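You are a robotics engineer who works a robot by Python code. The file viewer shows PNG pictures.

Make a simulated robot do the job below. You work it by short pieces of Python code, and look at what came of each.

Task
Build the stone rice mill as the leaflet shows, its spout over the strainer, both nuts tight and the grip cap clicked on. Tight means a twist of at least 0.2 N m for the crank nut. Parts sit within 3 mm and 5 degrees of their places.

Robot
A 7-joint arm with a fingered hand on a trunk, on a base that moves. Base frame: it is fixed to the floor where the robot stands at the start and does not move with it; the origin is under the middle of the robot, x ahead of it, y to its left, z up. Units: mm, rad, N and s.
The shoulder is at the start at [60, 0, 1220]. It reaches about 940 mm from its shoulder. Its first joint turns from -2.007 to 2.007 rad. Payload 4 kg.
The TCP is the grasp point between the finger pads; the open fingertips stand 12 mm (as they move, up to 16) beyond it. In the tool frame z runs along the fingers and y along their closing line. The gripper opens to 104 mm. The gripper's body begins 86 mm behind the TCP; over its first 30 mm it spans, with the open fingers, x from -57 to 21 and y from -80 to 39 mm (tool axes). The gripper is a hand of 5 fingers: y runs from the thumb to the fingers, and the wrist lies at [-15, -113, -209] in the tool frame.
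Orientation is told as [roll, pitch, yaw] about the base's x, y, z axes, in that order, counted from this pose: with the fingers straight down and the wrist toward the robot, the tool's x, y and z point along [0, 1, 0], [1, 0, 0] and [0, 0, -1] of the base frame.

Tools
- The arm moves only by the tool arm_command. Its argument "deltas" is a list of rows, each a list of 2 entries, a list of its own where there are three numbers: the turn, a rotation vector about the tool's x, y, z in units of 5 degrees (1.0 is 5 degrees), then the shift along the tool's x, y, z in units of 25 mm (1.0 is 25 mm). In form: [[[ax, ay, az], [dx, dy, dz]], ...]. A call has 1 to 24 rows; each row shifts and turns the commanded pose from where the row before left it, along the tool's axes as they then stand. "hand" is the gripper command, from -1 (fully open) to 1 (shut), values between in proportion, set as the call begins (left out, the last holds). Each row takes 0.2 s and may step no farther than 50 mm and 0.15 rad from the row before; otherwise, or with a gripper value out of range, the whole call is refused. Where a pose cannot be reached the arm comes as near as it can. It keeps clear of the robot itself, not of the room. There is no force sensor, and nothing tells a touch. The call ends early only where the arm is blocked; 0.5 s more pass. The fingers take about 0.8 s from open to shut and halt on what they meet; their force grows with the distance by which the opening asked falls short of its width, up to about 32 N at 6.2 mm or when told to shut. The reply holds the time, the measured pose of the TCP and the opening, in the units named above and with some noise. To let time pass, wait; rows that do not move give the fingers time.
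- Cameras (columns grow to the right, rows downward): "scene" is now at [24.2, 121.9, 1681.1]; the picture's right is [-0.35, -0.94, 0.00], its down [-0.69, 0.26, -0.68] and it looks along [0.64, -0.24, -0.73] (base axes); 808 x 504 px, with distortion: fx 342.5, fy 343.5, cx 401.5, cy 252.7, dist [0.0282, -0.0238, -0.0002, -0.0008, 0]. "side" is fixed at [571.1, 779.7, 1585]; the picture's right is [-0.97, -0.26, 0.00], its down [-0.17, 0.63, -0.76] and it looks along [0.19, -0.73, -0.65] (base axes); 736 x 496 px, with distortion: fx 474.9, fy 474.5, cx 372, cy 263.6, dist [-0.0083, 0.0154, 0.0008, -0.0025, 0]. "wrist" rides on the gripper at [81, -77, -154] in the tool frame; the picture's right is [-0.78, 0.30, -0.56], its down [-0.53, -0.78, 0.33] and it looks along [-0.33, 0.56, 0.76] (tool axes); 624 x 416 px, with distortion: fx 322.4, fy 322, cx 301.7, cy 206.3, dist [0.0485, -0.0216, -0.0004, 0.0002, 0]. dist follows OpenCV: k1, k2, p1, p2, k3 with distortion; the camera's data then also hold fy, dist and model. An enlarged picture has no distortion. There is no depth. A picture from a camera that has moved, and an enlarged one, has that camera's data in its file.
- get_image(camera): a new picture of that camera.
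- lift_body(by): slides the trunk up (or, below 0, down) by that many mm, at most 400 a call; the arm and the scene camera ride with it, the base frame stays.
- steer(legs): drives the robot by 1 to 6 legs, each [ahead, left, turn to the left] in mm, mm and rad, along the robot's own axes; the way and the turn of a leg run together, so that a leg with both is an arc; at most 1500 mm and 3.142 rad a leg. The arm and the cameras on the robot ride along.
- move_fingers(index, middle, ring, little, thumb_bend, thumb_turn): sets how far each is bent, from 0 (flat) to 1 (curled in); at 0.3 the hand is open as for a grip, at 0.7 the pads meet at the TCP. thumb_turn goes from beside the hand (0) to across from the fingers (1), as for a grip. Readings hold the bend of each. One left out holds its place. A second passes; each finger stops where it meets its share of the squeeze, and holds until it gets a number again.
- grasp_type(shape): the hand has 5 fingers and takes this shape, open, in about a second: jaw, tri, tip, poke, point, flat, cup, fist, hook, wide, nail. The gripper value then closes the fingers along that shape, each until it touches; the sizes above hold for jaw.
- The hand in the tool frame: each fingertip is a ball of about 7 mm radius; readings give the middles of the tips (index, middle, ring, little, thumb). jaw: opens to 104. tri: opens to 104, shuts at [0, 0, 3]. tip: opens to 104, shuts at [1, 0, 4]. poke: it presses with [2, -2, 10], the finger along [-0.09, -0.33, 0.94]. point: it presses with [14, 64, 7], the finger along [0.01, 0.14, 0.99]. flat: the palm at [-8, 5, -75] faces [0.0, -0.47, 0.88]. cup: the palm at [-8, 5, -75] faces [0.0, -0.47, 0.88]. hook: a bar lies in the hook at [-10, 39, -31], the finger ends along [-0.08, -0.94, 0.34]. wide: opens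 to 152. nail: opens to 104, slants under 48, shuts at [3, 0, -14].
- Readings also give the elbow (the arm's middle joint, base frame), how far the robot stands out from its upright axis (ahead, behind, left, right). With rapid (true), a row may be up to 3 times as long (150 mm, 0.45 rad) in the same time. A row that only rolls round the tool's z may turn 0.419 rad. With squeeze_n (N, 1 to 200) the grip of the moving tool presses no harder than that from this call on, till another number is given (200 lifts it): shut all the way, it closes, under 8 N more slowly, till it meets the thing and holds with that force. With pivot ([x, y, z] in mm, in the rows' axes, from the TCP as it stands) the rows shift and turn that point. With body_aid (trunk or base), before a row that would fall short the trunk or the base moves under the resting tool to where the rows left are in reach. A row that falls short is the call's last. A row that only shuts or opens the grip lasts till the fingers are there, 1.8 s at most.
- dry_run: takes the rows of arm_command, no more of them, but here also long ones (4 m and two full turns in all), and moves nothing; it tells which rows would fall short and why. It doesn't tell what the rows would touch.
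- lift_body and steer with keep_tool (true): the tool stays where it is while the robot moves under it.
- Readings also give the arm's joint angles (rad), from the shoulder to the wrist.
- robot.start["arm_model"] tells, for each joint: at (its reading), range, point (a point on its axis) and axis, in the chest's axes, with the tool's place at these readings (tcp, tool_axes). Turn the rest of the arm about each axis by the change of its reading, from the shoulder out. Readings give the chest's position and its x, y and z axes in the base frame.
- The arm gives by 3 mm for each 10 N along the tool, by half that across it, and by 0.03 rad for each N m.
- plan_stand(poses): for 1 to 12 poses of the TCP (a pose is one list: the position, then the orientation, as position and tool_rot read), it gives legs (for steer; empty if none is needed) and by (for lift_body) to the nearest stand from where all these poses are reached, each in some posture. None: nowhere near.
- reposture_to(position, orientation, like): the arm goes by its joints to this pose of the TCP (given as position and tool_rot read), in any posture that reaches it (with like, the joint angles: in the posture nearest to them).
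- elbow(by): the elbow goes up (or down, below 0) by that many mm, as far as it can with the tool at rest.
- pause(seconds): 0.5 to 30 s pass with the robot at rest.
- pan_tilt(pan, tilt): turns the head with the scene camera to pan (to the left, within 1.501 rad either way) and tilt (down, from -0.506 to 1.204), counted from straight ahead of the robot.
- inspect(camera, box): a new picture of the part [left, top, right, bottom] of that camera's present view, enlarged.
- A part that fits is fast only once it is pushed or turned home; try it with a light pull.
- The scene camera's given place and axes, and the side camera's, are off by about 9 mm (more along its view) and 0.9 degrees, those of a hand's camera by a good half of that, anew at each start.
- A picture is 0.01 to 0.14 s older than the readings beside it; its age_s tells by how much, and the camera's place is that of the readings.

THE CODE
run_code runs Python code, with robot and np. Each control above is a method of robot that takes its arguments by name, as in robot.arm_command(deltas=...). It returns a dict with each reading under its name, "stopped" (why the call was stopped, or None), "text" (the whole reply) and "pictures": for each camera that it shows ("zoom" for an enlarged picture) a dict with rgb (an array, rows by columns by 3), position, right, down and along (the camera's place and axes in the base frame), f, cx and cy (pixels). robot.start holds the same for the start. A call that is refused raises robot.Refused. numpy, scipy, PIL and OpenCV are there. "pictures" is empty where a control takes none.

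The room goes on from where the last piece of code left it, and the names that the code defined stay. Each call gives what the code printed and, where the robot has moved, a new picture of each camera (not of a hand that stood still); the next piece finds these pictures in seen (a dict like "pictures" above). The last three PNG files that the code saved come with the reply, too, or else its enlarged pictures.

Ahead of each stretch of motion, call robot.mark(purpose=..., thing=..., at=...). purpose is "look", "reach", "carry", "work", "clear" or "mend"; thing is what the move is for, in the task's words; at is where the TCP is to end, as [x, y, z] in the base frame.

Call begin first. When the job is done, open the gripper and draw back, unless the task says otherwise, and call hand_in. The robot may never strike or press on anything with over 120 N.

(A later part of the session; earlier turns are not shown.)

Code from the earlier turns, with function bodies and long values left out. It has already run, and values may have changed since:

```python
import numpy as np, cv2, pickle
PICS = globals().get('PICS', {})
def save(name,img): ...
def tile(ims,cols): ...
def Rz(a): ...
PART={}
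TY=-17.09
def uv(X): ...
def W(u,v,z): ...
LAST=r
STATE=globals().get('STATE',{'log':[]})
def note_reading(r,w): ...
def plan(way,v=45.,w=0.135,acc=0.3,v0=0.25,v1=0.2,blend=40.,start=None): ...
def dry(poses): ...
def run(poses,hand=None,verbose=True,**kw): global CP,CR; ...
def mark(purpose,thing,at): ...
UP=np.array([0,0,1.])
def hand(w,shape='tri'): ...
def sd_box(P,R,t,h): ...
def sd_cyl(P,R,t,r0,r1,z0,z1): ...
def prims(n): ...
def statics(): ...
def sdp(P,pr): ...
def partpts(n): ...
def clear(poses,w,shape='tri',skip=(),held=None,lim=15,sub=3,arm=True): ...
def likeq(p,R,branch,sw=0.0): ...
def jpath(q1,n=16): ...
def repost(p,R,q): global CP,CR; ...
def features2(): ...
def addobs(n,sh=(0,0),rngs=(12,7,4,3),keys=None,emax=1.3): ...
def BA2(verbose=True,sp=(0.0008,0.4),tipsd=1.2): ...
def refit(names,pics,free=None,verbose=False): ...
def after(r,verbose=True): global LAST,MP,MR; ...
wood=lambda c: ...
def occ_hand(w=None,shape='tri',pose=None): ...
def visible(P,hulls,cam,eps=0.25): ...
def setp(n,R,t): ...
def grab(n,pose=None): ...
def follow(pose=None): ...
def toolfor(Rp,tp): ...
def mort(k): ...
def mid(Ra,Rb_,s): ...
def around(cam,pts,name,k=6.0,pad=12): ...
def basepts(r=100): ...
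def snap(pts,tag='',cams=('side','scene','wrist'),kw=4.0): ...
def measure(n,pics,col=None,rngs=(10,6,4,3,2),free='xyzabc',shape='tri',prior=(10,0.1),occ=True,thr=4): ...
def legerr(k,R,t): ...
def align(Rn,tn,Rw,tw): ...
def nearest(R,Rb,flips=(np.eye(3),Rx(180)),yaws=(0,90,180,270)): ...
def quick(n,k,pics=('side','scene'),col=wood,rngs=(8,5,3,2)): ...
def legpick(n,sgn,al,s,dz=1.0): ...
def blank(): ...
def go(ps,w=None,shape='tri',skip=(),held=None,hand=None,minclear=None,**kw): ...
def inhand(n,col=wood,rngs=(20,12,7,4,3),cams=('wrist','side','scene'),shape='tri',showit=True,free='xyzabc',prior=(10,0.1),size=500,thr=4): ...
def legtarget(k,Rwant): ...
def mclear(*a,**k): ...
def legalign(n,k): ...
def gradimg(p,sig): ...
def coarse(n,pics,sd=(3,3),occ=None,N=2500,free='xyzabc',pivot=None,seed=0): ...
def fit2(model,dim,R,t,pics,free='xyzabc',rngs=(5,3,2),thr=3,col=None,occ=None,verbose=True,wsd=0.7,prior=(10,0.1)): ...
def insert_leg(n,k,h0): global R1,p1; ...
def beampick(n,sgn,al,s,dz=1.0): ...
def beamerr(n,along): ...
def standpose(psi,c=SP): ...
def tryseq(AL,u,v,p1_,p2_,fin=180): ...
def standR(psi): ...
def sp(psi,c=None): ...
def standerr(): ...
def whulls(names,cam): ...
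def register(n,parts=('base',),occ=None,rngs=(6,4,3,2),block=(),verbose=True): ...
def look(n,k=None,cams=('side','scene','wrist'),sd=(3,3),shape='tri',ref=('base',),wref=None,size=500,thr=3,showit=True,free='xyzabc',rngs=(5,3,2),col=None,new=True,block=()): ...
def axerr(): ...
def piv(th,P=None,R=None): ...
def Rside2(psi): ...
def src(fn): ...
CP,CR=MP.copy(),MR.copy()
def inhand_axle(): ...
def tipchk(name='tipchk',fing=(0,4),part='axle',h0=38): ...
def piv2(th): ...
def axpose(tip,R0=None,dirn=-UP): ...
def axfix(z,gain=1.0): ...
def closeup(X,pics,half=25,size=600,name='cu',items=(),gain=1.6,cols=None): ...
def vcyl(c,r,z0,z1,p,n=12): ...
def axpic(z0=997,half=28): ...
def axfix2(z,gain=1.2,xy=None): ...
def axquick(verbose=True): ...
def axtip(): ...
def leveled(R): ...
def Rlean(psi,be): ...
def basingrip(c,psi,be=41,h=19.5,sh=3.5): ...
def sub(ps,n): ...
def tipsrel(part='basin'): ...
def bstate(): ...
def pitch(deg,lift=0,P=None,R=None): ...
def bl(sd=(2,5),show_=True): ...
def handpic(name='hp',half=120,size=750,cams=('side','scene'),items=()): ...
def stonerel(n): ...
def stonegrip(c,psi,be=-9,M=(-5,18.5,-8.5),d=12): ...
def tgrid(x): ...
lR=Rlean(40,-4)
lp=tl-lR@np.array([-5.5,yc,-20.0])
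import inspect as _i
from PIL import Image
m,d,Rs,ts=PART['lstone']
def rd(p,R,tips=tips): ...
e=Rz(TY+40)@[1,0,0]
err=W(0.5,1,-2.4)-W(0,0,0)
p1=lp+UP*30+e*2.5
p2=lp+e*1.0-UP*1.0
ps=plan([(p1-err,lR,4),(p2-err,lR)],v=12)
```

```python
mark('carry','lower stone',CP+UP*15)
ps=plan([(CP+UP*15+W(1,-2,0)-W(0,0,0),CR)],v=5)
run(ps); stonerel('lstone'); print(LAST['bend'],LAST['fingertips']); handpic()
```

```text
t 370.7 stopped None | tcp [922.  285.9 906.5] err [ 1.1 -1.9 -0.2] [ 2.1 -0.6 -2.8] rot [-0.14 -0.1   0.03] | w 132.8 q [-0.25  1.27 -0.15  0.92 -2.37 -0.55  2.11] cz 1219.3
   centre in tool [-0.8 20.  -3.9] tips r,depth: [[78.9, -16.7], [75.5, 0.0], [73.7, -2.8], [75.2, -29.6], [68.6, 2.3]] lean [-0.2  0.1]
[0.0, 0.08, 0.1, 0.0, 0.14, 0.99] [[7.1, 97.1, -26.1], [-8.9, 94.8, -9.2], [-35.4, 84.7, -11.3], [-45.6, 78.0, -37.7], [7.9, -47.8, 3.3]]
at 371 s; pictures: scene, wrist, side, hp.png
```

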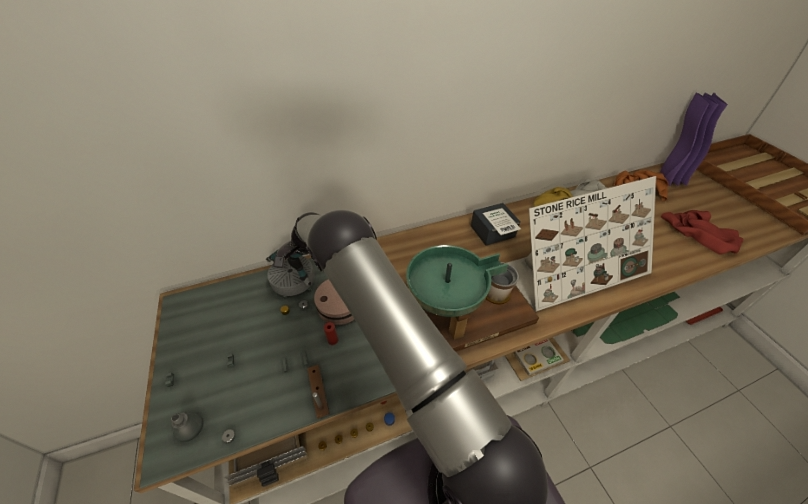

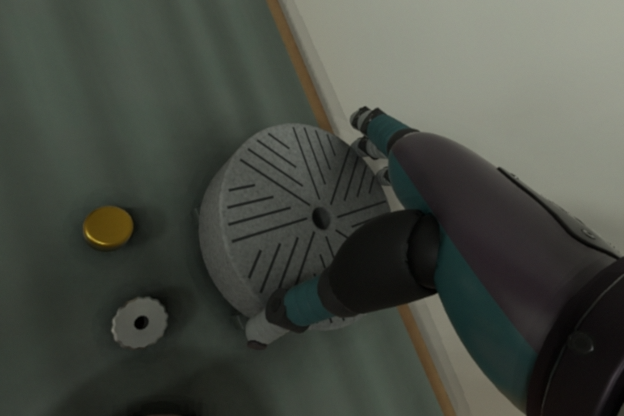

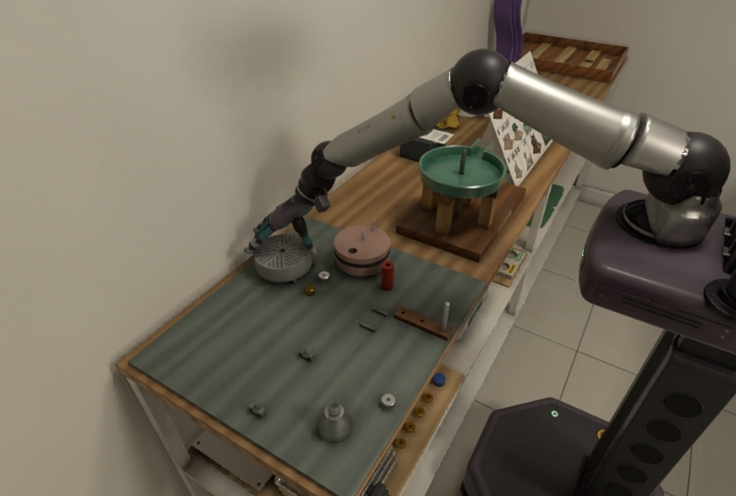

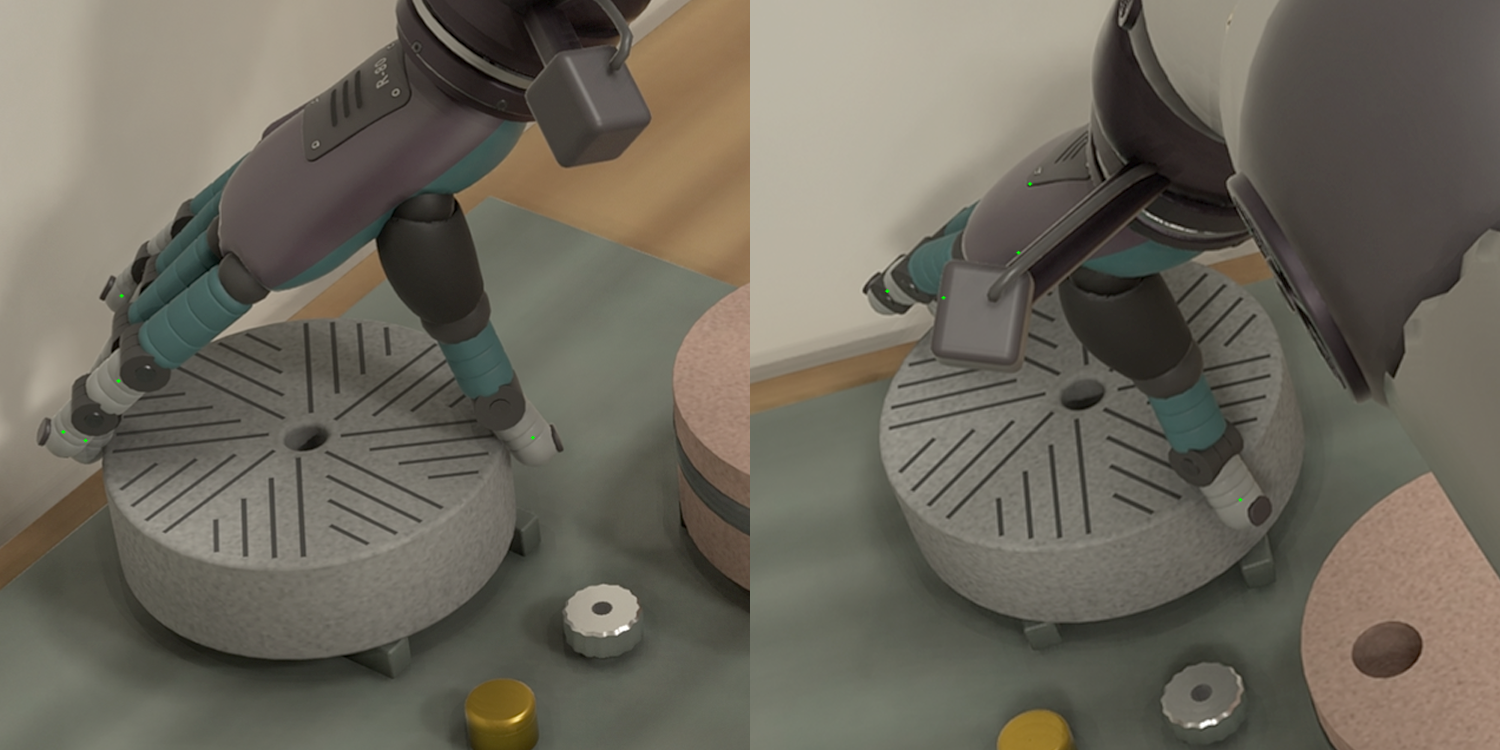

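```python
import os, glob
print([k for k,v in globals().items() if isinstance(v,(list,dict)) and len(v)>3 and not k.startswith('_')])
print(sorted(glob.glob('*'),key=os.path.getmtime)[-60:])
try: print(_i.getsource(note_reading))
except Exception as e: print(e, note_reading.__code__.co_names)
print(robot.start.keys())
```

```text
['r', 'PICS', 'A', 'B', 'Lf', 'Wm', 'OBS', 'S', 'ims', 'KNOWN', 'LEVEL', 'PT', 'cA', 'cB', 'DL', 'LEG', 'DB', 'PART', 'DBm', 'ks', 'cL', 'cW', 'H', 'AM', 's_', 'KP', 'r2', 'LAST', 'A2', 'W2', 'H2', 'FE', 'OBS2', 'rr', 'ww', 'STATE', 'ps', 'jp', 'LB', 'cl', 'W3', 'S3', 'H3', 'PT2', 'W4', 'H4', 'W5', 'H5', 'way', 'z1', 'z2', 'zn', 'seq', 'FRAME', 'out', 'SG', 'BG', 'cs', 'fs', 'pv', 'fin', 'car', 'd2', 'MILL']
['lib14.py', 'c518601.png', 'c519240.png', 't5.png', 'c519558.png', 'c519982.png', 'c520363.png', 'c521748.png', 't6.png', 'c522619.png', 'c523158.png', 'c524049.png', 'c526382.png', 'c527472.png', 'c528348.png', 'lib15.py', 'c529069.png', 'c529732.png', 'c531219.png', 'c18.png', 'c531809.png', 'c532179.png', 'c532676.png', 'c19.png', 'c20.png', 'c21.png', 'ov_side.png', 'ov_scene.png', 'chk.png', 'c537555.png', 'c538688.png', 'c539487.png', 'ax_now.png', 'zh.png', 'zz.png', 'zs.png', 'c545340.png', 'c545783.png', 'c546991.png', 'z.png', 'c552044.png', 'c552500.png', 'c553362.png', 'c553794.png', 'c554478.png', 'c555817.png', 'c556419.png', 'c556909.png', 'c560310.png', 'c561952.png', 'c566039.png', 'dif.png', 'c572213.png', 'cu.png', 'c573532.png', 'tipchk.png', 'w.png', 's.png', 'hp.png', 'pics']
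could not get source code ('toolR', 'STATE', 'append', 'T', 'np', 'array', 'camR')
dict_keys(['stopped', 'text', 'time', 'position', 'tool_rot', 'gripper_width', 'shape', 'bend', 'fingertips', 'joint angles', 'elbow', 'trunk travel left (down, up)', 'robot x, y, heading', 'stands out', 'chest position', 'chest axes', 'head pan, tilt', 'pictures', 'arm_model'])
at 371 s; pictures: none, as the robot has not moved
```

```python
for k,v in STATE.items():
    print(k,type(v),len(v) if hasattr(v,'__len__') else v)
    if isinstance(v,list) and v: print('  ',str(v[-1])[:400])
print(sorted(glob.glob('pics/*'),key=os.path.getmtime)[-25:])
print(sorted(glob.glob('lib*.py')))
print(list(PICS.keys())[-40:])
print({k:(v[0].__name__ if callable(v[0]) else v[0],v[1]) for k,v in PART.items()})
```

```text
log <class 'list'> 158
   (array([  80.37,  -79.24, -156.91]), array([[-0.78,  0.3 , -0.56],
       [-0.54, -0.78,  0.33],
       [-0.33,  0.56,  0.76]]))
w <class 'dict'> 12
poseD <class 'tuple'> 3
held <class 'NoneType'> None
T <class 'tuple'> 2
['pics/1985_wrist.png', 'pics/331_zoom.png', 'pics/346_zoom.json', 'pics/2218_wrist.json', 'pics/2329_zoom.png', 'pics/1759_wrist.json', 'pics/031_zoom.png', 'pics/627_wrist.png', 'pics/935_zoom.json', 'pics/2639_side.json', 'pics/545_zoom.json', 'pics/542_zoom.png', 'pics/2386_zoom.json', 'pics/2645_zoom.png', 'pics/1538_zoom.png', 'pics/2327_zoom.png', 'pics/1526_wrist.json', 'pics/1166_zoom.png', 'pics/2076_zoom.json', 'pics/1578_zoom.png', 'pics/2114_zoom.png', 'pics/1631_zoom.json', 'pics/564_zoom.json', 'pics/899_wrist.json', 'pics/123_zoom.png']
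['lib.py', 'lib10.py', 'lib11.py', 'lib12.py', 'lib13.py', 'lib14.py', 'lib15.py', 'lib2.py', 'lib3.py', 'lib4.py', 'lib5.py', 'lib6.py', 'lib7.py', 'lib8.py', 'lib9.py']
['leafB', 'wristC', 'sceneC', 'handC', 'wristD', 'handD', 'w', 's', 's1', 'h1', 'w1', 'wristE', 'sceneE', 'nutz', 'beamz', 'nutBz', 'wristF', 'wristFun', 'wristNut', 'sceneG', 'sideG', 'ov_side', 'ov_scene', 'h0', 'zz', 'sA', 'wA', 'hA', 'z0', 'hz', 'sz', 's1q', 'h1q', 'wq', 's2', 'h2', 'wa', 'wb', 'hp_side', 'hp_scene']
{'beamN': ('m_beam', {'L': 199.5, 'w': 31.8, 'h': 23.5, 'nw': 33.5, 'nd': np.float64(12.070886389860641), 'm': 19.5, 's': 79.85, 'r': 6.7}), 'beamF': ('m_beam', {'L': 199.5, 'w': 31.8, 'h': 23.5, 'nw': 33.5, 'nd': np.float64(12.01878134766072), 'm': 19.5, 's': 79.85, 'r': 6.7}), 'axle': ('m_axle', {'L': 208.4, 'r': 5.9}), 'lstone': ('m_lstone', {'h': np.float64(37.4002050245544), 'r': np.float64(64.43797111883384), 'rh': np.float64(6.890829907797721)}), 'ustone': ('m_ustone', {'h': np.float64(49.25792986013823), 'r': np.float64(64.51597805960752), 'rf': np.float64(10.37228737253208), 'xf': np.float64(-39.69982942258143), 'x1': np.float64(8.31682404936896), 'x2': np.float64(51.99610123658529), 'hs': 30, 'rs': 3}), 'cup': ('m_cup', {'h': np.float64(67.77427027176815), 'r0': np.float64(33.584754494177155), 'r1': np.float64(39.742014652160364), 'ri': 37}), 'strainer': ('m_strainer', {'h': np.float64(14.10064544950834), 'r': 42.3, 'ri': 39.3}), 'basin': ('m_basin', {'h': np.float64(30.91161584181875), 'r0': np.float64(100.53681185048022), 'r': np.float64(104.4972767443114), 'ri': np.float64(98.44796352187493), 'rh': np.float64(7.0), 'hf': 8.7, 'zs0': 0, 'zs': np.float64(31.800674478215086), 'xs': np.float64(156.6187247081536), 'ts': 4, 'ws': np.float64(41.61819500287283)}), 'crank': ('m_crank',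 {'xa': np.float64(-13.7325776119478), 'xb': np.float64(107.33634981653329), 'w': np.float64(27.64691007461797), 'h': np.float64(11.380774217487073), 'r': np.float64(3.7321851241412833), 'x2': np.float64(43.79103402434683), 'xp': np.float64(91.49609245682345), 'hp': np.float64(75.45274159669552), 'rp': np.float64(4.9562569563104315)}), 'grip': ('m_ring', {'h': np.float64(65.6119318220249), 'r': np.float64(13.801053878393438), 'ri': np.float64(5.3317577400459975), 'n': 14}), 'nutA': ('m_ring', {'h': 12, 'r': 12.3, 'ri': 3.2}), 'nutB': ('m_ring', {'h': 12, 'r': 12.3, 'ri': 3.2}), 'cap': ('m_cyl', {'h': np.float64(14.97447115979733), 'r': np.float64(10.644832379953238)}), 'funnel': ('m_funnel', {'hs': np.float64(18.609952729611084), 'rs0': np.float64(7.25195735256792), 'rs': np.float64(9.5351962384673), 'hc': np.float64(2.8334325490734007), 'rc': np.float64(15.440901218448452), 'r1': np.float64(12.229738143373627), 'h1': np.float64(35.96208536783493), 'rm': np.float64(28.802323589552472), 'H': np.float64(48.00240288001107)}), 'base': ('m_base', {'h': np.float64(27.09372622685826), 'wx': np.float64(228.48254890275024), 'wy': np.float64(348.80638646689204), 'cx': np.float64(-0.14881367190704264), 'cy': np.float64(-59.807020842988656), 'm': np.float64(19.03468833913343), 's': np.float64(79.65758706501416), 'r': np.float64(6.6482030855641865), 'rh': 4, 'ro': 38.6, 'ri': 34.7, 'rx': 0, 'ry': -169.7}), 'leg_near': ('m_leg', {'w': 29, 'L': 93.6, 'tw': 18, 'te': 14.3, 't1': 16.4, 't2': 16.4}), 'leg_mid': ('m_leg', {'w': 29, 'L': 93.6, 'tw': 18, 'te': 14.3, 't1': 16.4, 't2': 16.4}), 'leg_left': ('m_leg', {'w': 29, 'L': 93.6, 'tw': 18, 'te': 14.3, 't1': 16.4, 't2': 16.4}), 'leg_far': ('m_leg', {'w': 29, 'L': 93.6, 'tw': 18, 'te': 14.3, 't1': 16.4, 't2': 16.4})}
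at 371 s; pictures: none, as the robot has not moved
```

```python
import re,cv2
fl=sorted(glob.glob('pics/*_wrist.png'),key=lambda s:int(re.findall(r'\d+',s)[0]))[-48:]
ims=[]
for f in fl:
    im=np.array(Image.open(f).convert('RGB').resize((234,156))).copy(); cv2.putText(im,re.findall(r'\d+',f)[0],(3,15),0,0.55,(255,255,0),1); ims.append(im)
save('cs.png'[:-4],tile(ims,8))
```

```text
at 371 s; pictures: cs.png
```

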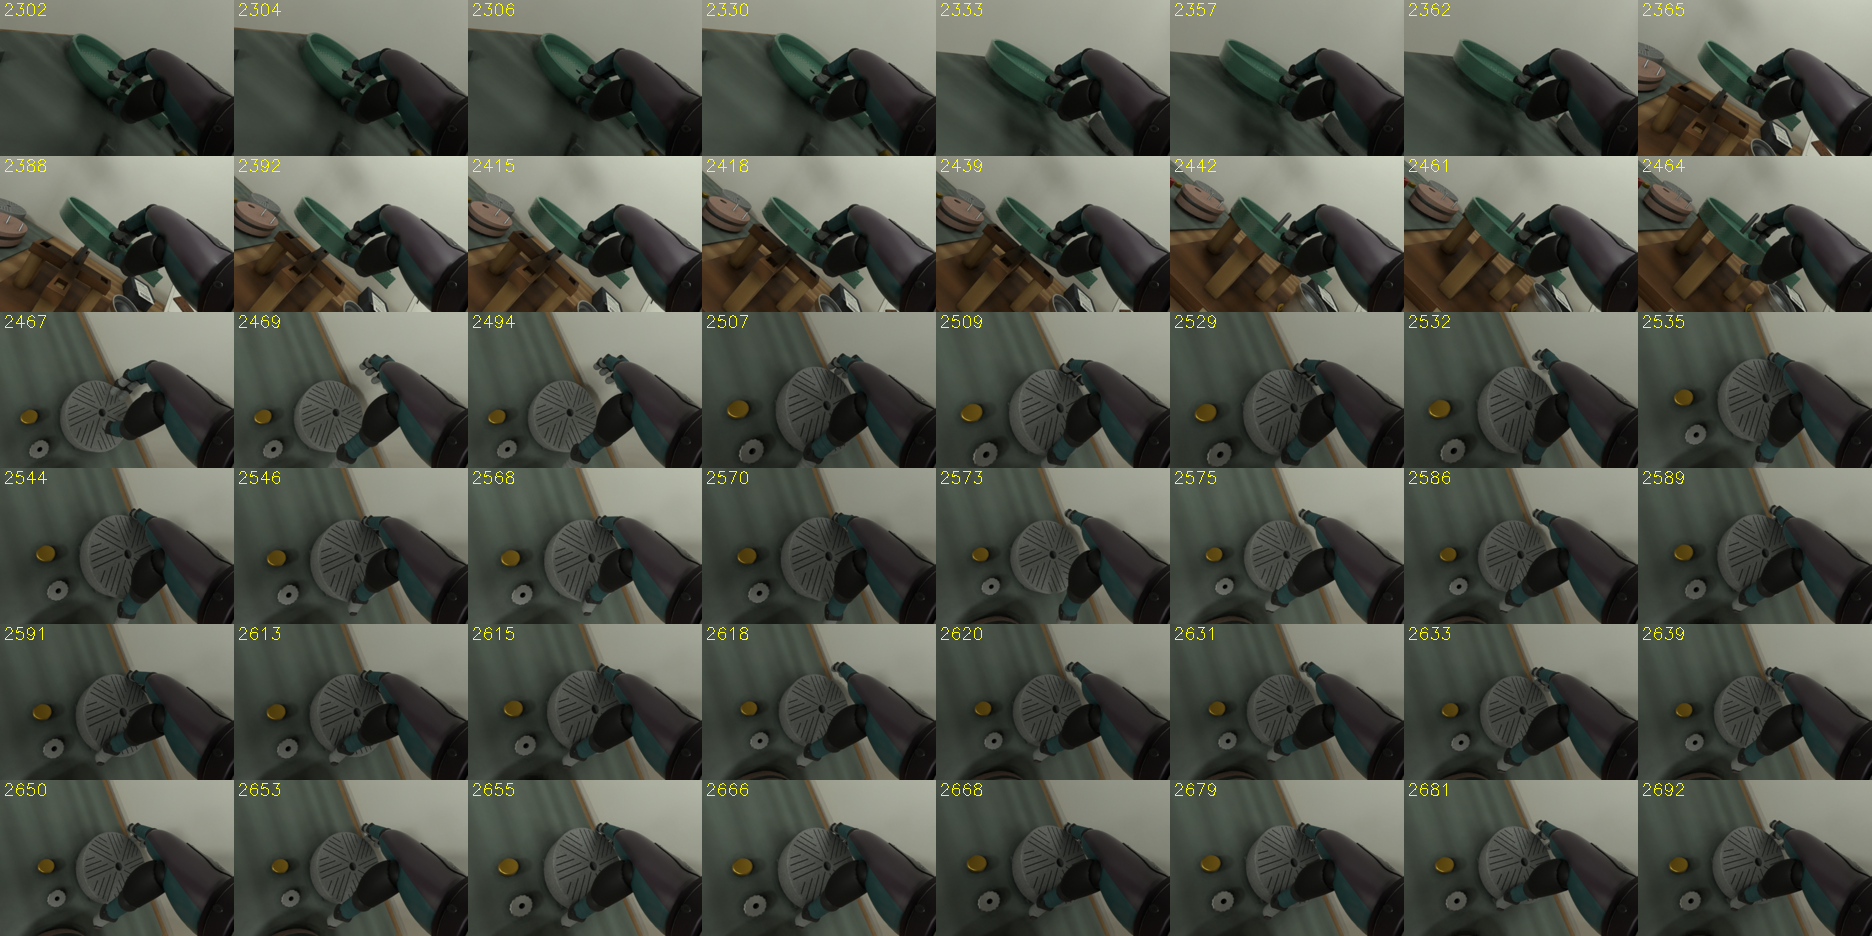

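```python
import json
fl=[f for f in sorted(glob.glob('pics/*_zoom.png'),key=lambda s:int(re.findall(r'\d+',s)[0])) if 2466<int(re.findall(r'\d+',f)[0])<2545]
ims=[]
for f in fl:
    im=np.array(Image.open(f).convert('RGB').resize((200,150))).copy(); cv2.putText(im,re.findall(r'\d+',f)[0],(3,15),0,0.55,(255,255,0),1); ims.append(im)
save('cs',tile(ims,9))
ims=[np.array(Image.open(f'pics/{n}_wrist.png').convert('RGB').resize((936,624))) for n in (2494,2507,2509,2529)]
save('cs2',tile(ims,2))
```

```text
at 371 s; pictures: cs.png, cs2.png
```

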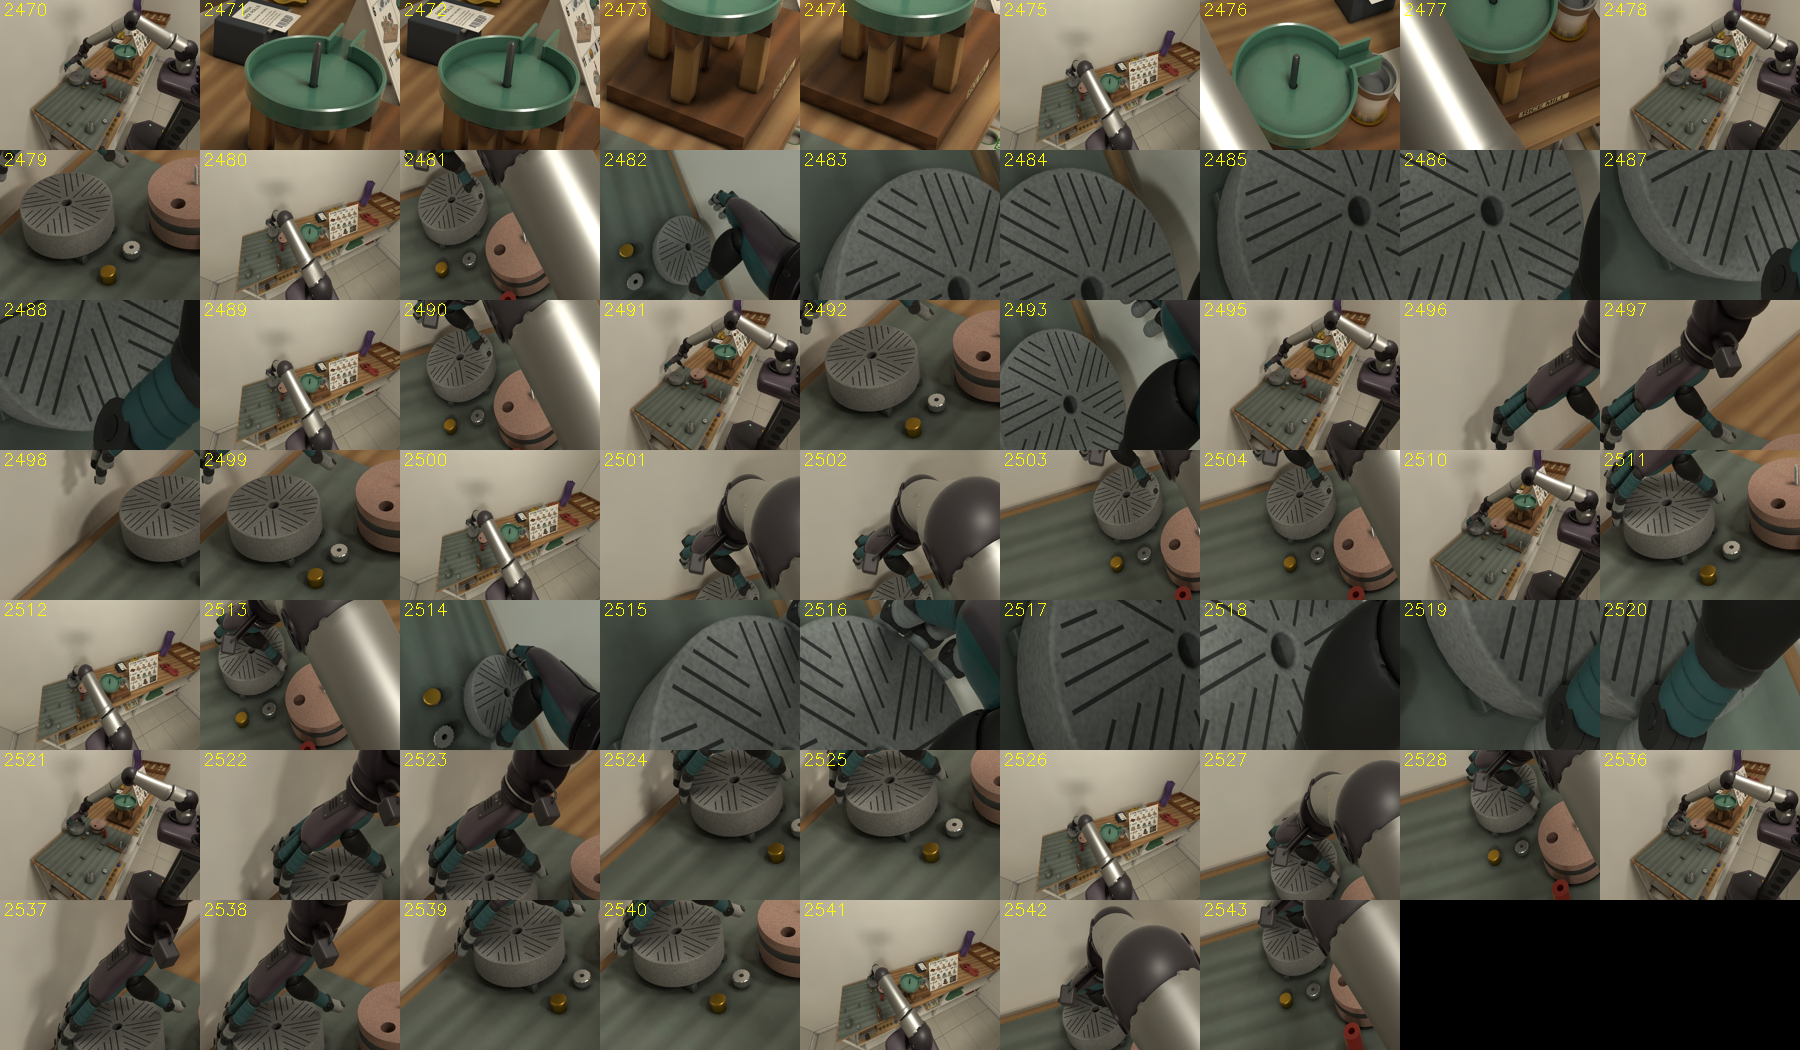

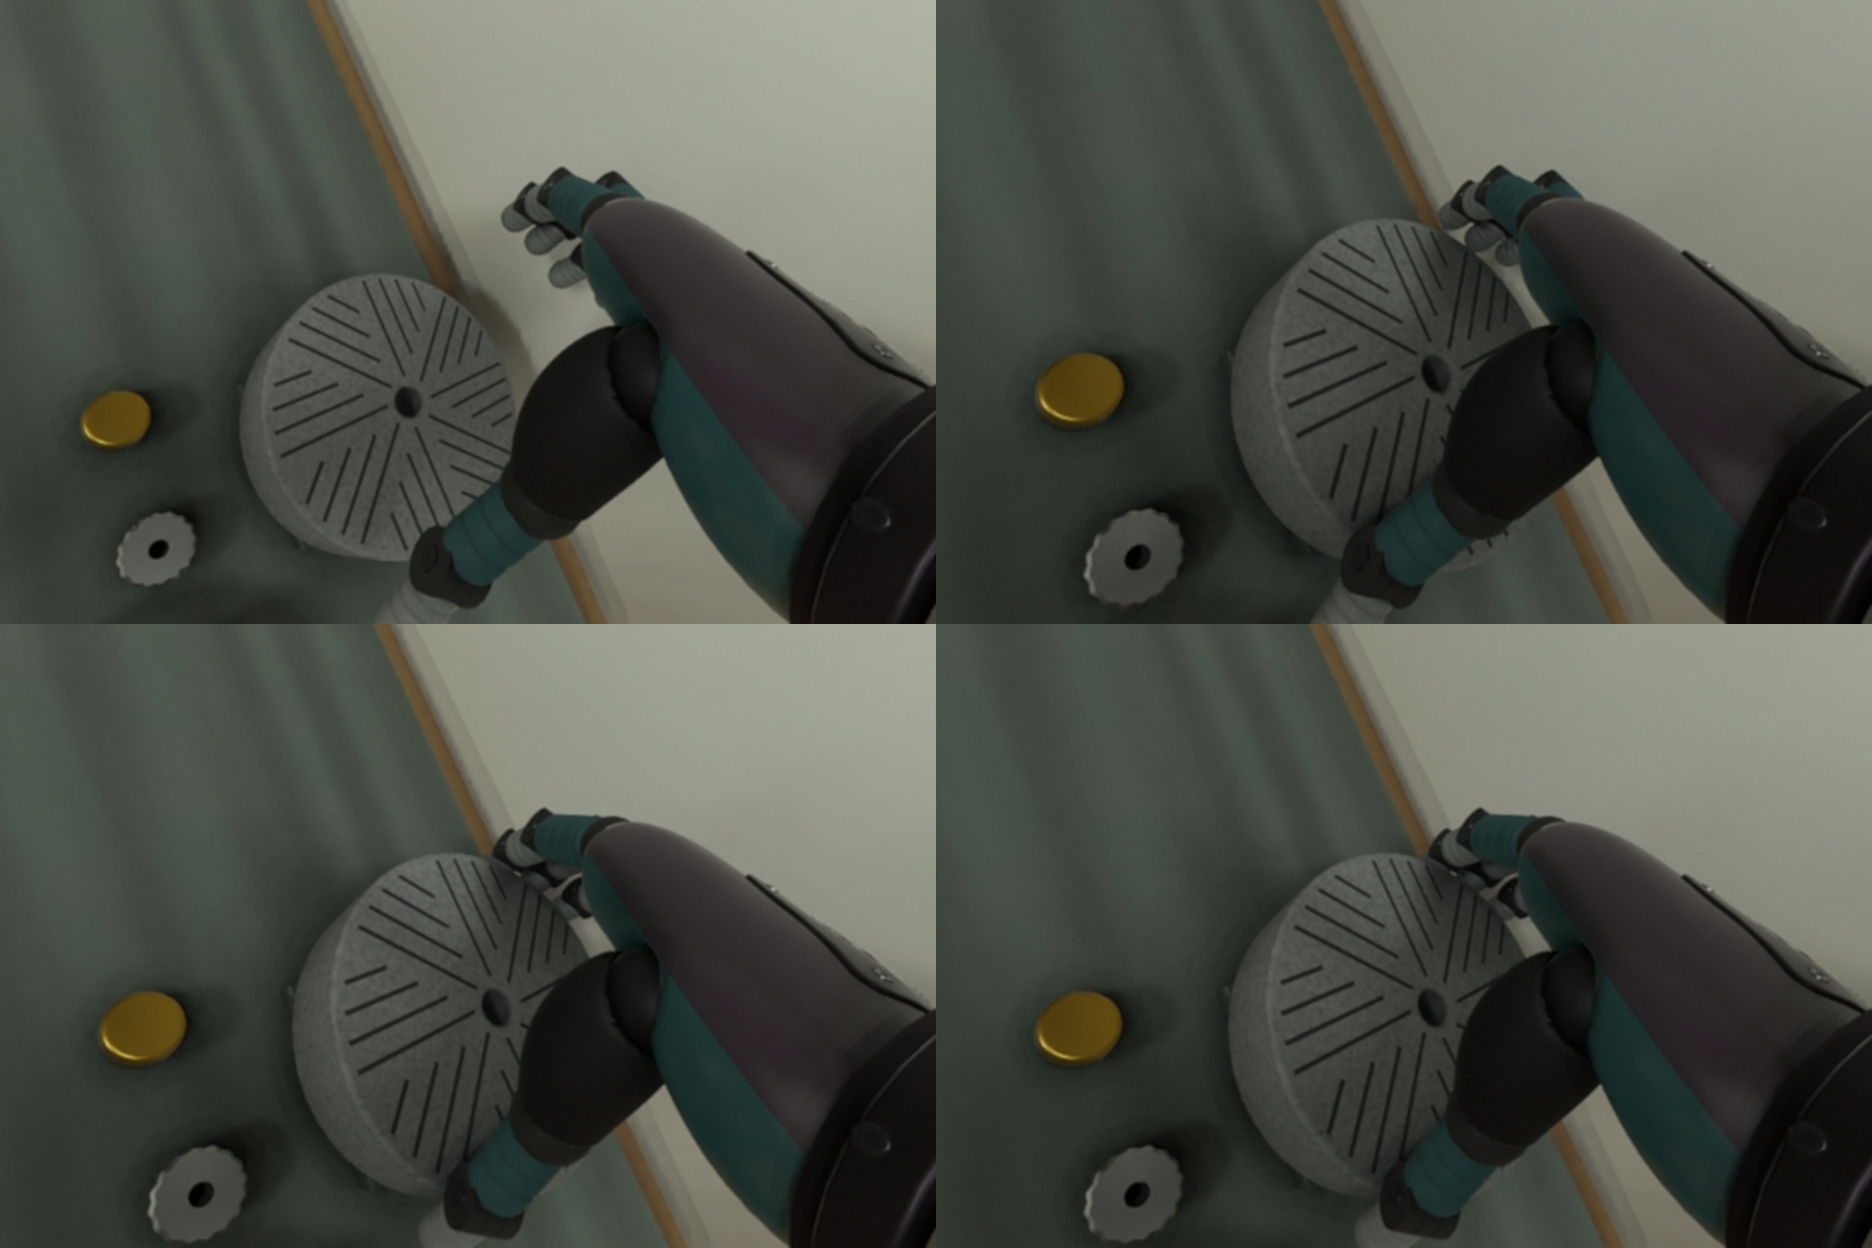

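```python
ims=[np.array(Image.open(f'pics/{n}_zoom.png').convert('RGB').resize((900,607))) for n in (2496,2497,2522,2523)]
save('cs2',tile(ims,2)); print(open('pics/2497_zoom.json').read())
```

```text
{"position": [571.1, 779.7, 1585.0], "right": [-0.9667, -0.256, 0.0], "down": [-0.1674, 0.6321, -0.7566], "along": [0.1937, -0.7313, -0.6539], "f": 2850.3, "cx": 799.5, "cy": 676.7, "age_s": 0.051}
at 371 s; pictures: cs2.png
```

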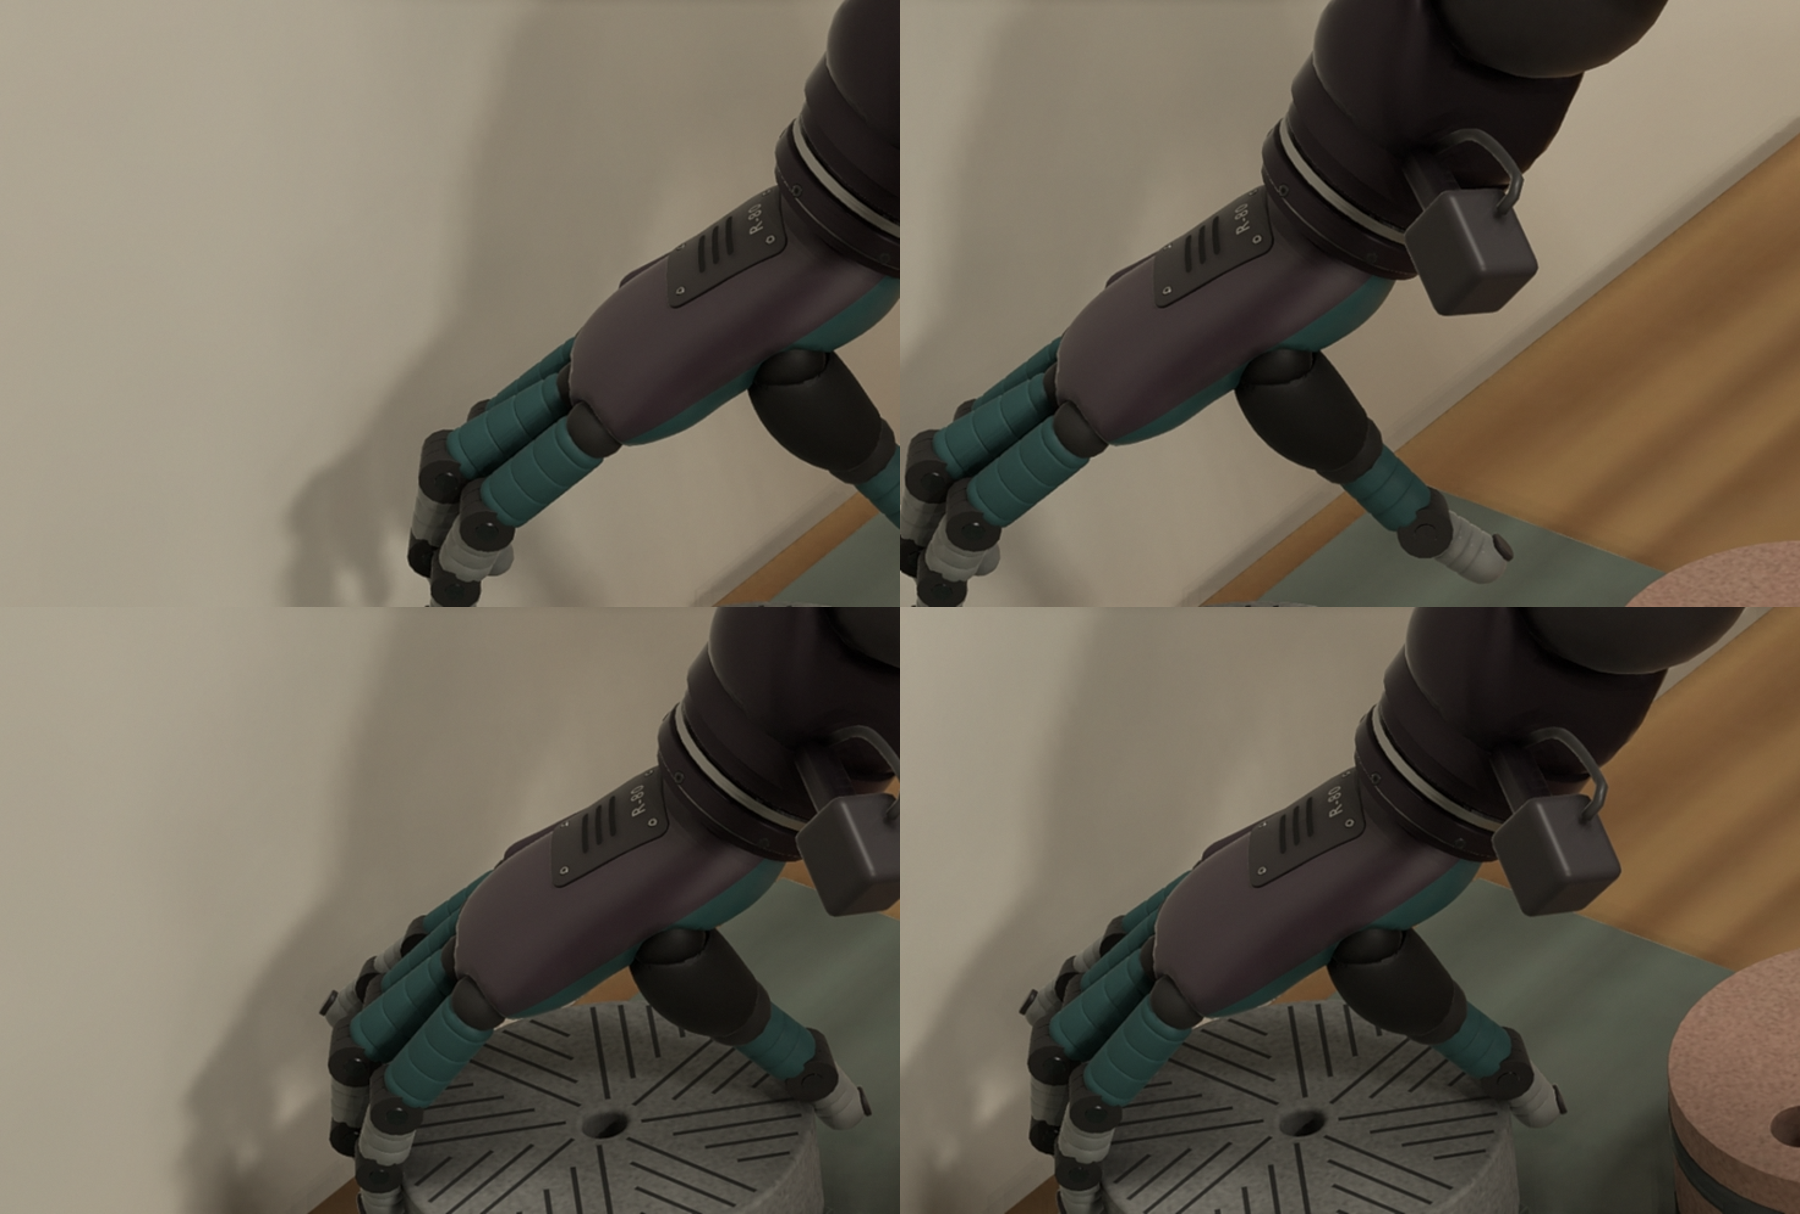

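```python
mark('mend','lower stone',CP)
after(robot.move_fingers(thumb_bend=0.3)); print(LAST['bend'],LAST['fingertips'])
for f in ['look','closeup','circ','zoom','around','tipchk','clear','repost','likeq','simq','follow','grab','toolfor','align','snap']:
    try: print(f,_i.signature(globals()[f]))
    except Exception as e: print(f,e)
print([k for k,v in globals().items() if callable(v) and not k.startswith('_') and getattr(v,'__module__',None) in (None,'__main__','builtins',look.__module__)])
```

```text
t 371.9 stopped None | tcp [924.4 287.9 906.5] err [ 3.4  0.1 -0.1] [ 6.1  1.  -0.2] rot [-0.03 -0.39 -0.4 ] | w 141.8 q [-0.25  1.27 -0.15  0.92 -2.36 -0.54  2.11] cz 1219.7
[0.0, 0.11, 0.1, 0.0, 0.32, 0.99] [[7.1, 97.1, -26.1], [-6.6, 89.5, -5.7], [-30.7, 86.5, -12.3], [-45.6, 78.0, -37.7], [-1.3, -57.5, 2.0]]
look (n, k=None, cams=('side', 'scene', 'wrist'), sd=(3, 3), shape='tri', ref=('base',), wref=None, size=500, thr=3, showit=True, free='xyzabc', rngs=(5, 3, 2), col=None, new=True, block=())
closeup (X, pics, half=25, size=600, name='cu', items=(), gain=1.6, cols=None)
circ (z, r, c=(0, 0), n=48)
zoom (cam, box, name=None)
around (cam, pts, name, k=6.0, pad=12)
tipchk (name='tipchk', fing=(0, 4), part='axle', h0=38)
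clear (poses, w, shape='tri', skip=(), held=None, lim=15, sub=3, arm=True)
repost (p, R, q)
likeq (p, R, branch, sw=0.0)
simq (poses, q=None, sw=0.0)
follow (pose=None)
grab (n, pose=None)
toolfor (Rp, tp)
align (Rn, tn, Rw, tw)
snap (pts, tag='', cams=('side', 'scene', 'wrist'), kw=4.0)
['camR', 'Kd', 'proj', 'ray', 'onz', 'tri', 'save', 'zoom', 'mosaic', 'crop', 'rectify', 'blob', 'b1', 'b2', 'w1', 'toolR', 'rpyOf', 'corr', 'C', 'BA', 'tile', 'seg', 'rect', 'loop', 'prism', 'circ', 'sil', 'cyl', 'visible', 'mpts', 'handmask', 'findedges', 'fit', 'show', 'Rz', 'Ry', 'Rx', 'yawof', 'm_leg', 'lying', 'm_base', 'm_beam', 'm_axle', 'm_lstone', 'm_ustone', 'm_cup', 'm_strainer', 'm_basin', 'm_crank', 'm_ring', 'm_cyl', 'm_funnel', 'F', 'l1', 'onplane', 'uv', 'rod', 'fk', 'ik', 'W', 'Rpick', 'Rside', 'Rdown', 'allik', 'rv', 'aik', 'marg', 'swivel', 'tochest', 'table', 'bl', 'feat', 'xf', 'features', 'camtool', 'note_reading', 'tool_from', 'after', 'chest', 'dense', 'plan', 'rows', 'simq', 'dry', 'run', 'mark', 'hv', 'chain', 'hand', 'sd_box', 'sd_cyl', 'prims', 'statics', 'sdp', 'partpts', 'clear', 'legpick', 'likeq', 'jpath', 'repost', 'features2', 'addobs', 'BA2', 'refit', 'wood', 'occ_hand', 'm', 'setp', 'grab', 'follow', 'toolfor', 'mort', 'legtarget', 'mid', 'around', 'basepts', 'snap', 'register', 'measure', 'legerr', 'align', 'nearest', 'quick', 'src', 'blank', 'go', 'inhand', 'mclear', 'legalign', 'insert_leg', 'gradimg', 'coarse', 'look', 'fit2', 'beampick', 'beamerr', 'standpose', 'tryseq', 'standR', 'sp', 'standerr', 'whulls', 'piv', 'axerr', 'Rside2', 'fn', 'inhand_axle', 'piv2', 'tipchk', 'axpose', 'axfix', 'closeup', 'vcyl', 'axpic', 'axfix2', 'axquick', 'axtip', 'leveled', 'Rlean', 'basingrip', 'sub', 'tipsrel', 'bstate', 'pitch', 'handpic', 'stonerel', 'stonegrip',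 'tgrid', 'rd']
at 372 s; pictures: scene, wrist, side
```

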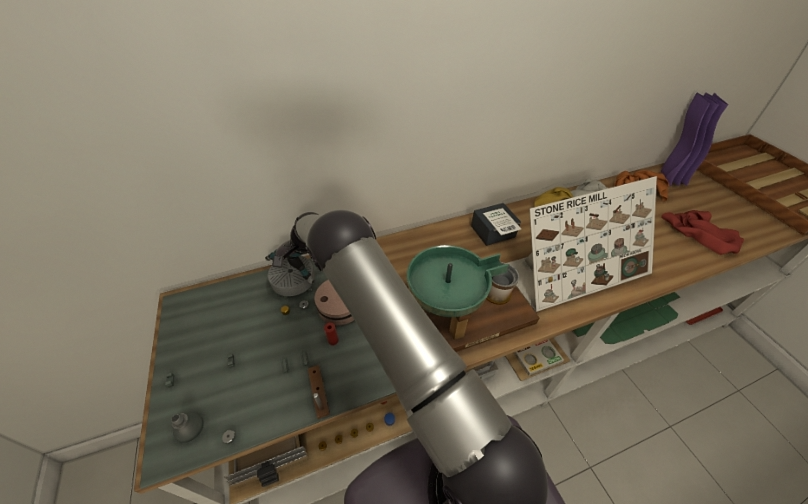

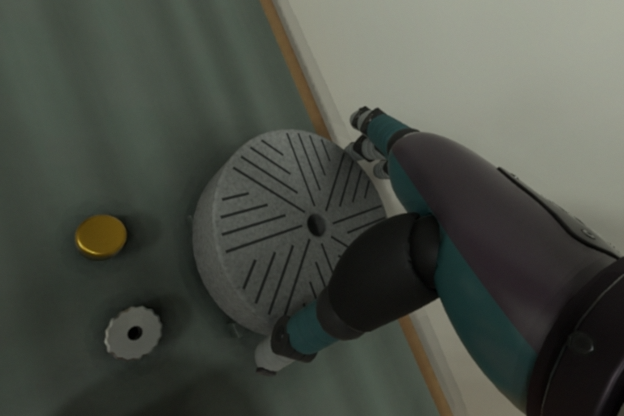

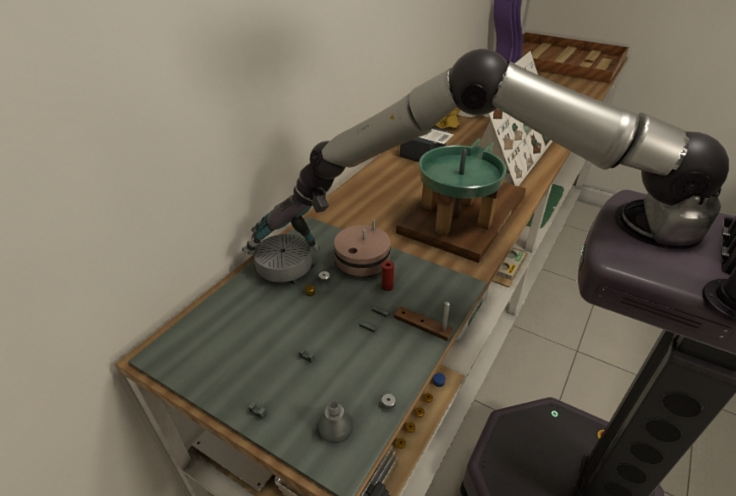

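```python
print(uv(PART['lstone'][3]))
R_,t_=look('lstone',sd=(3,3),ref=('ustone',),shape='wide',free='xyz'); print(uv(t_))
grid=np.array([W(u,v,870) for u in range(840,1021,20) for v in range(220,381,20)])
closeup(t_-UP*30,['s1','h1','w1'],100,620,'cu',[grid],gain=1.6);
```

```text
[937.99 298.31 908.91]
coarse [2.2 4.  0.3] [0. 0. 0.] score 1.476
fit2 [940.4 302.1 909. ] [(127, 0.31), (112, 0.22), (70, 0.51)] cam shifts [[2.3, -2.5, -2.8], [1.8, 0.2, -2.0], [1.3, 0.3, 0.8]]
[940.39 302.13 909.02]
at 372 s; pictures: c592232.png, cu.png
```

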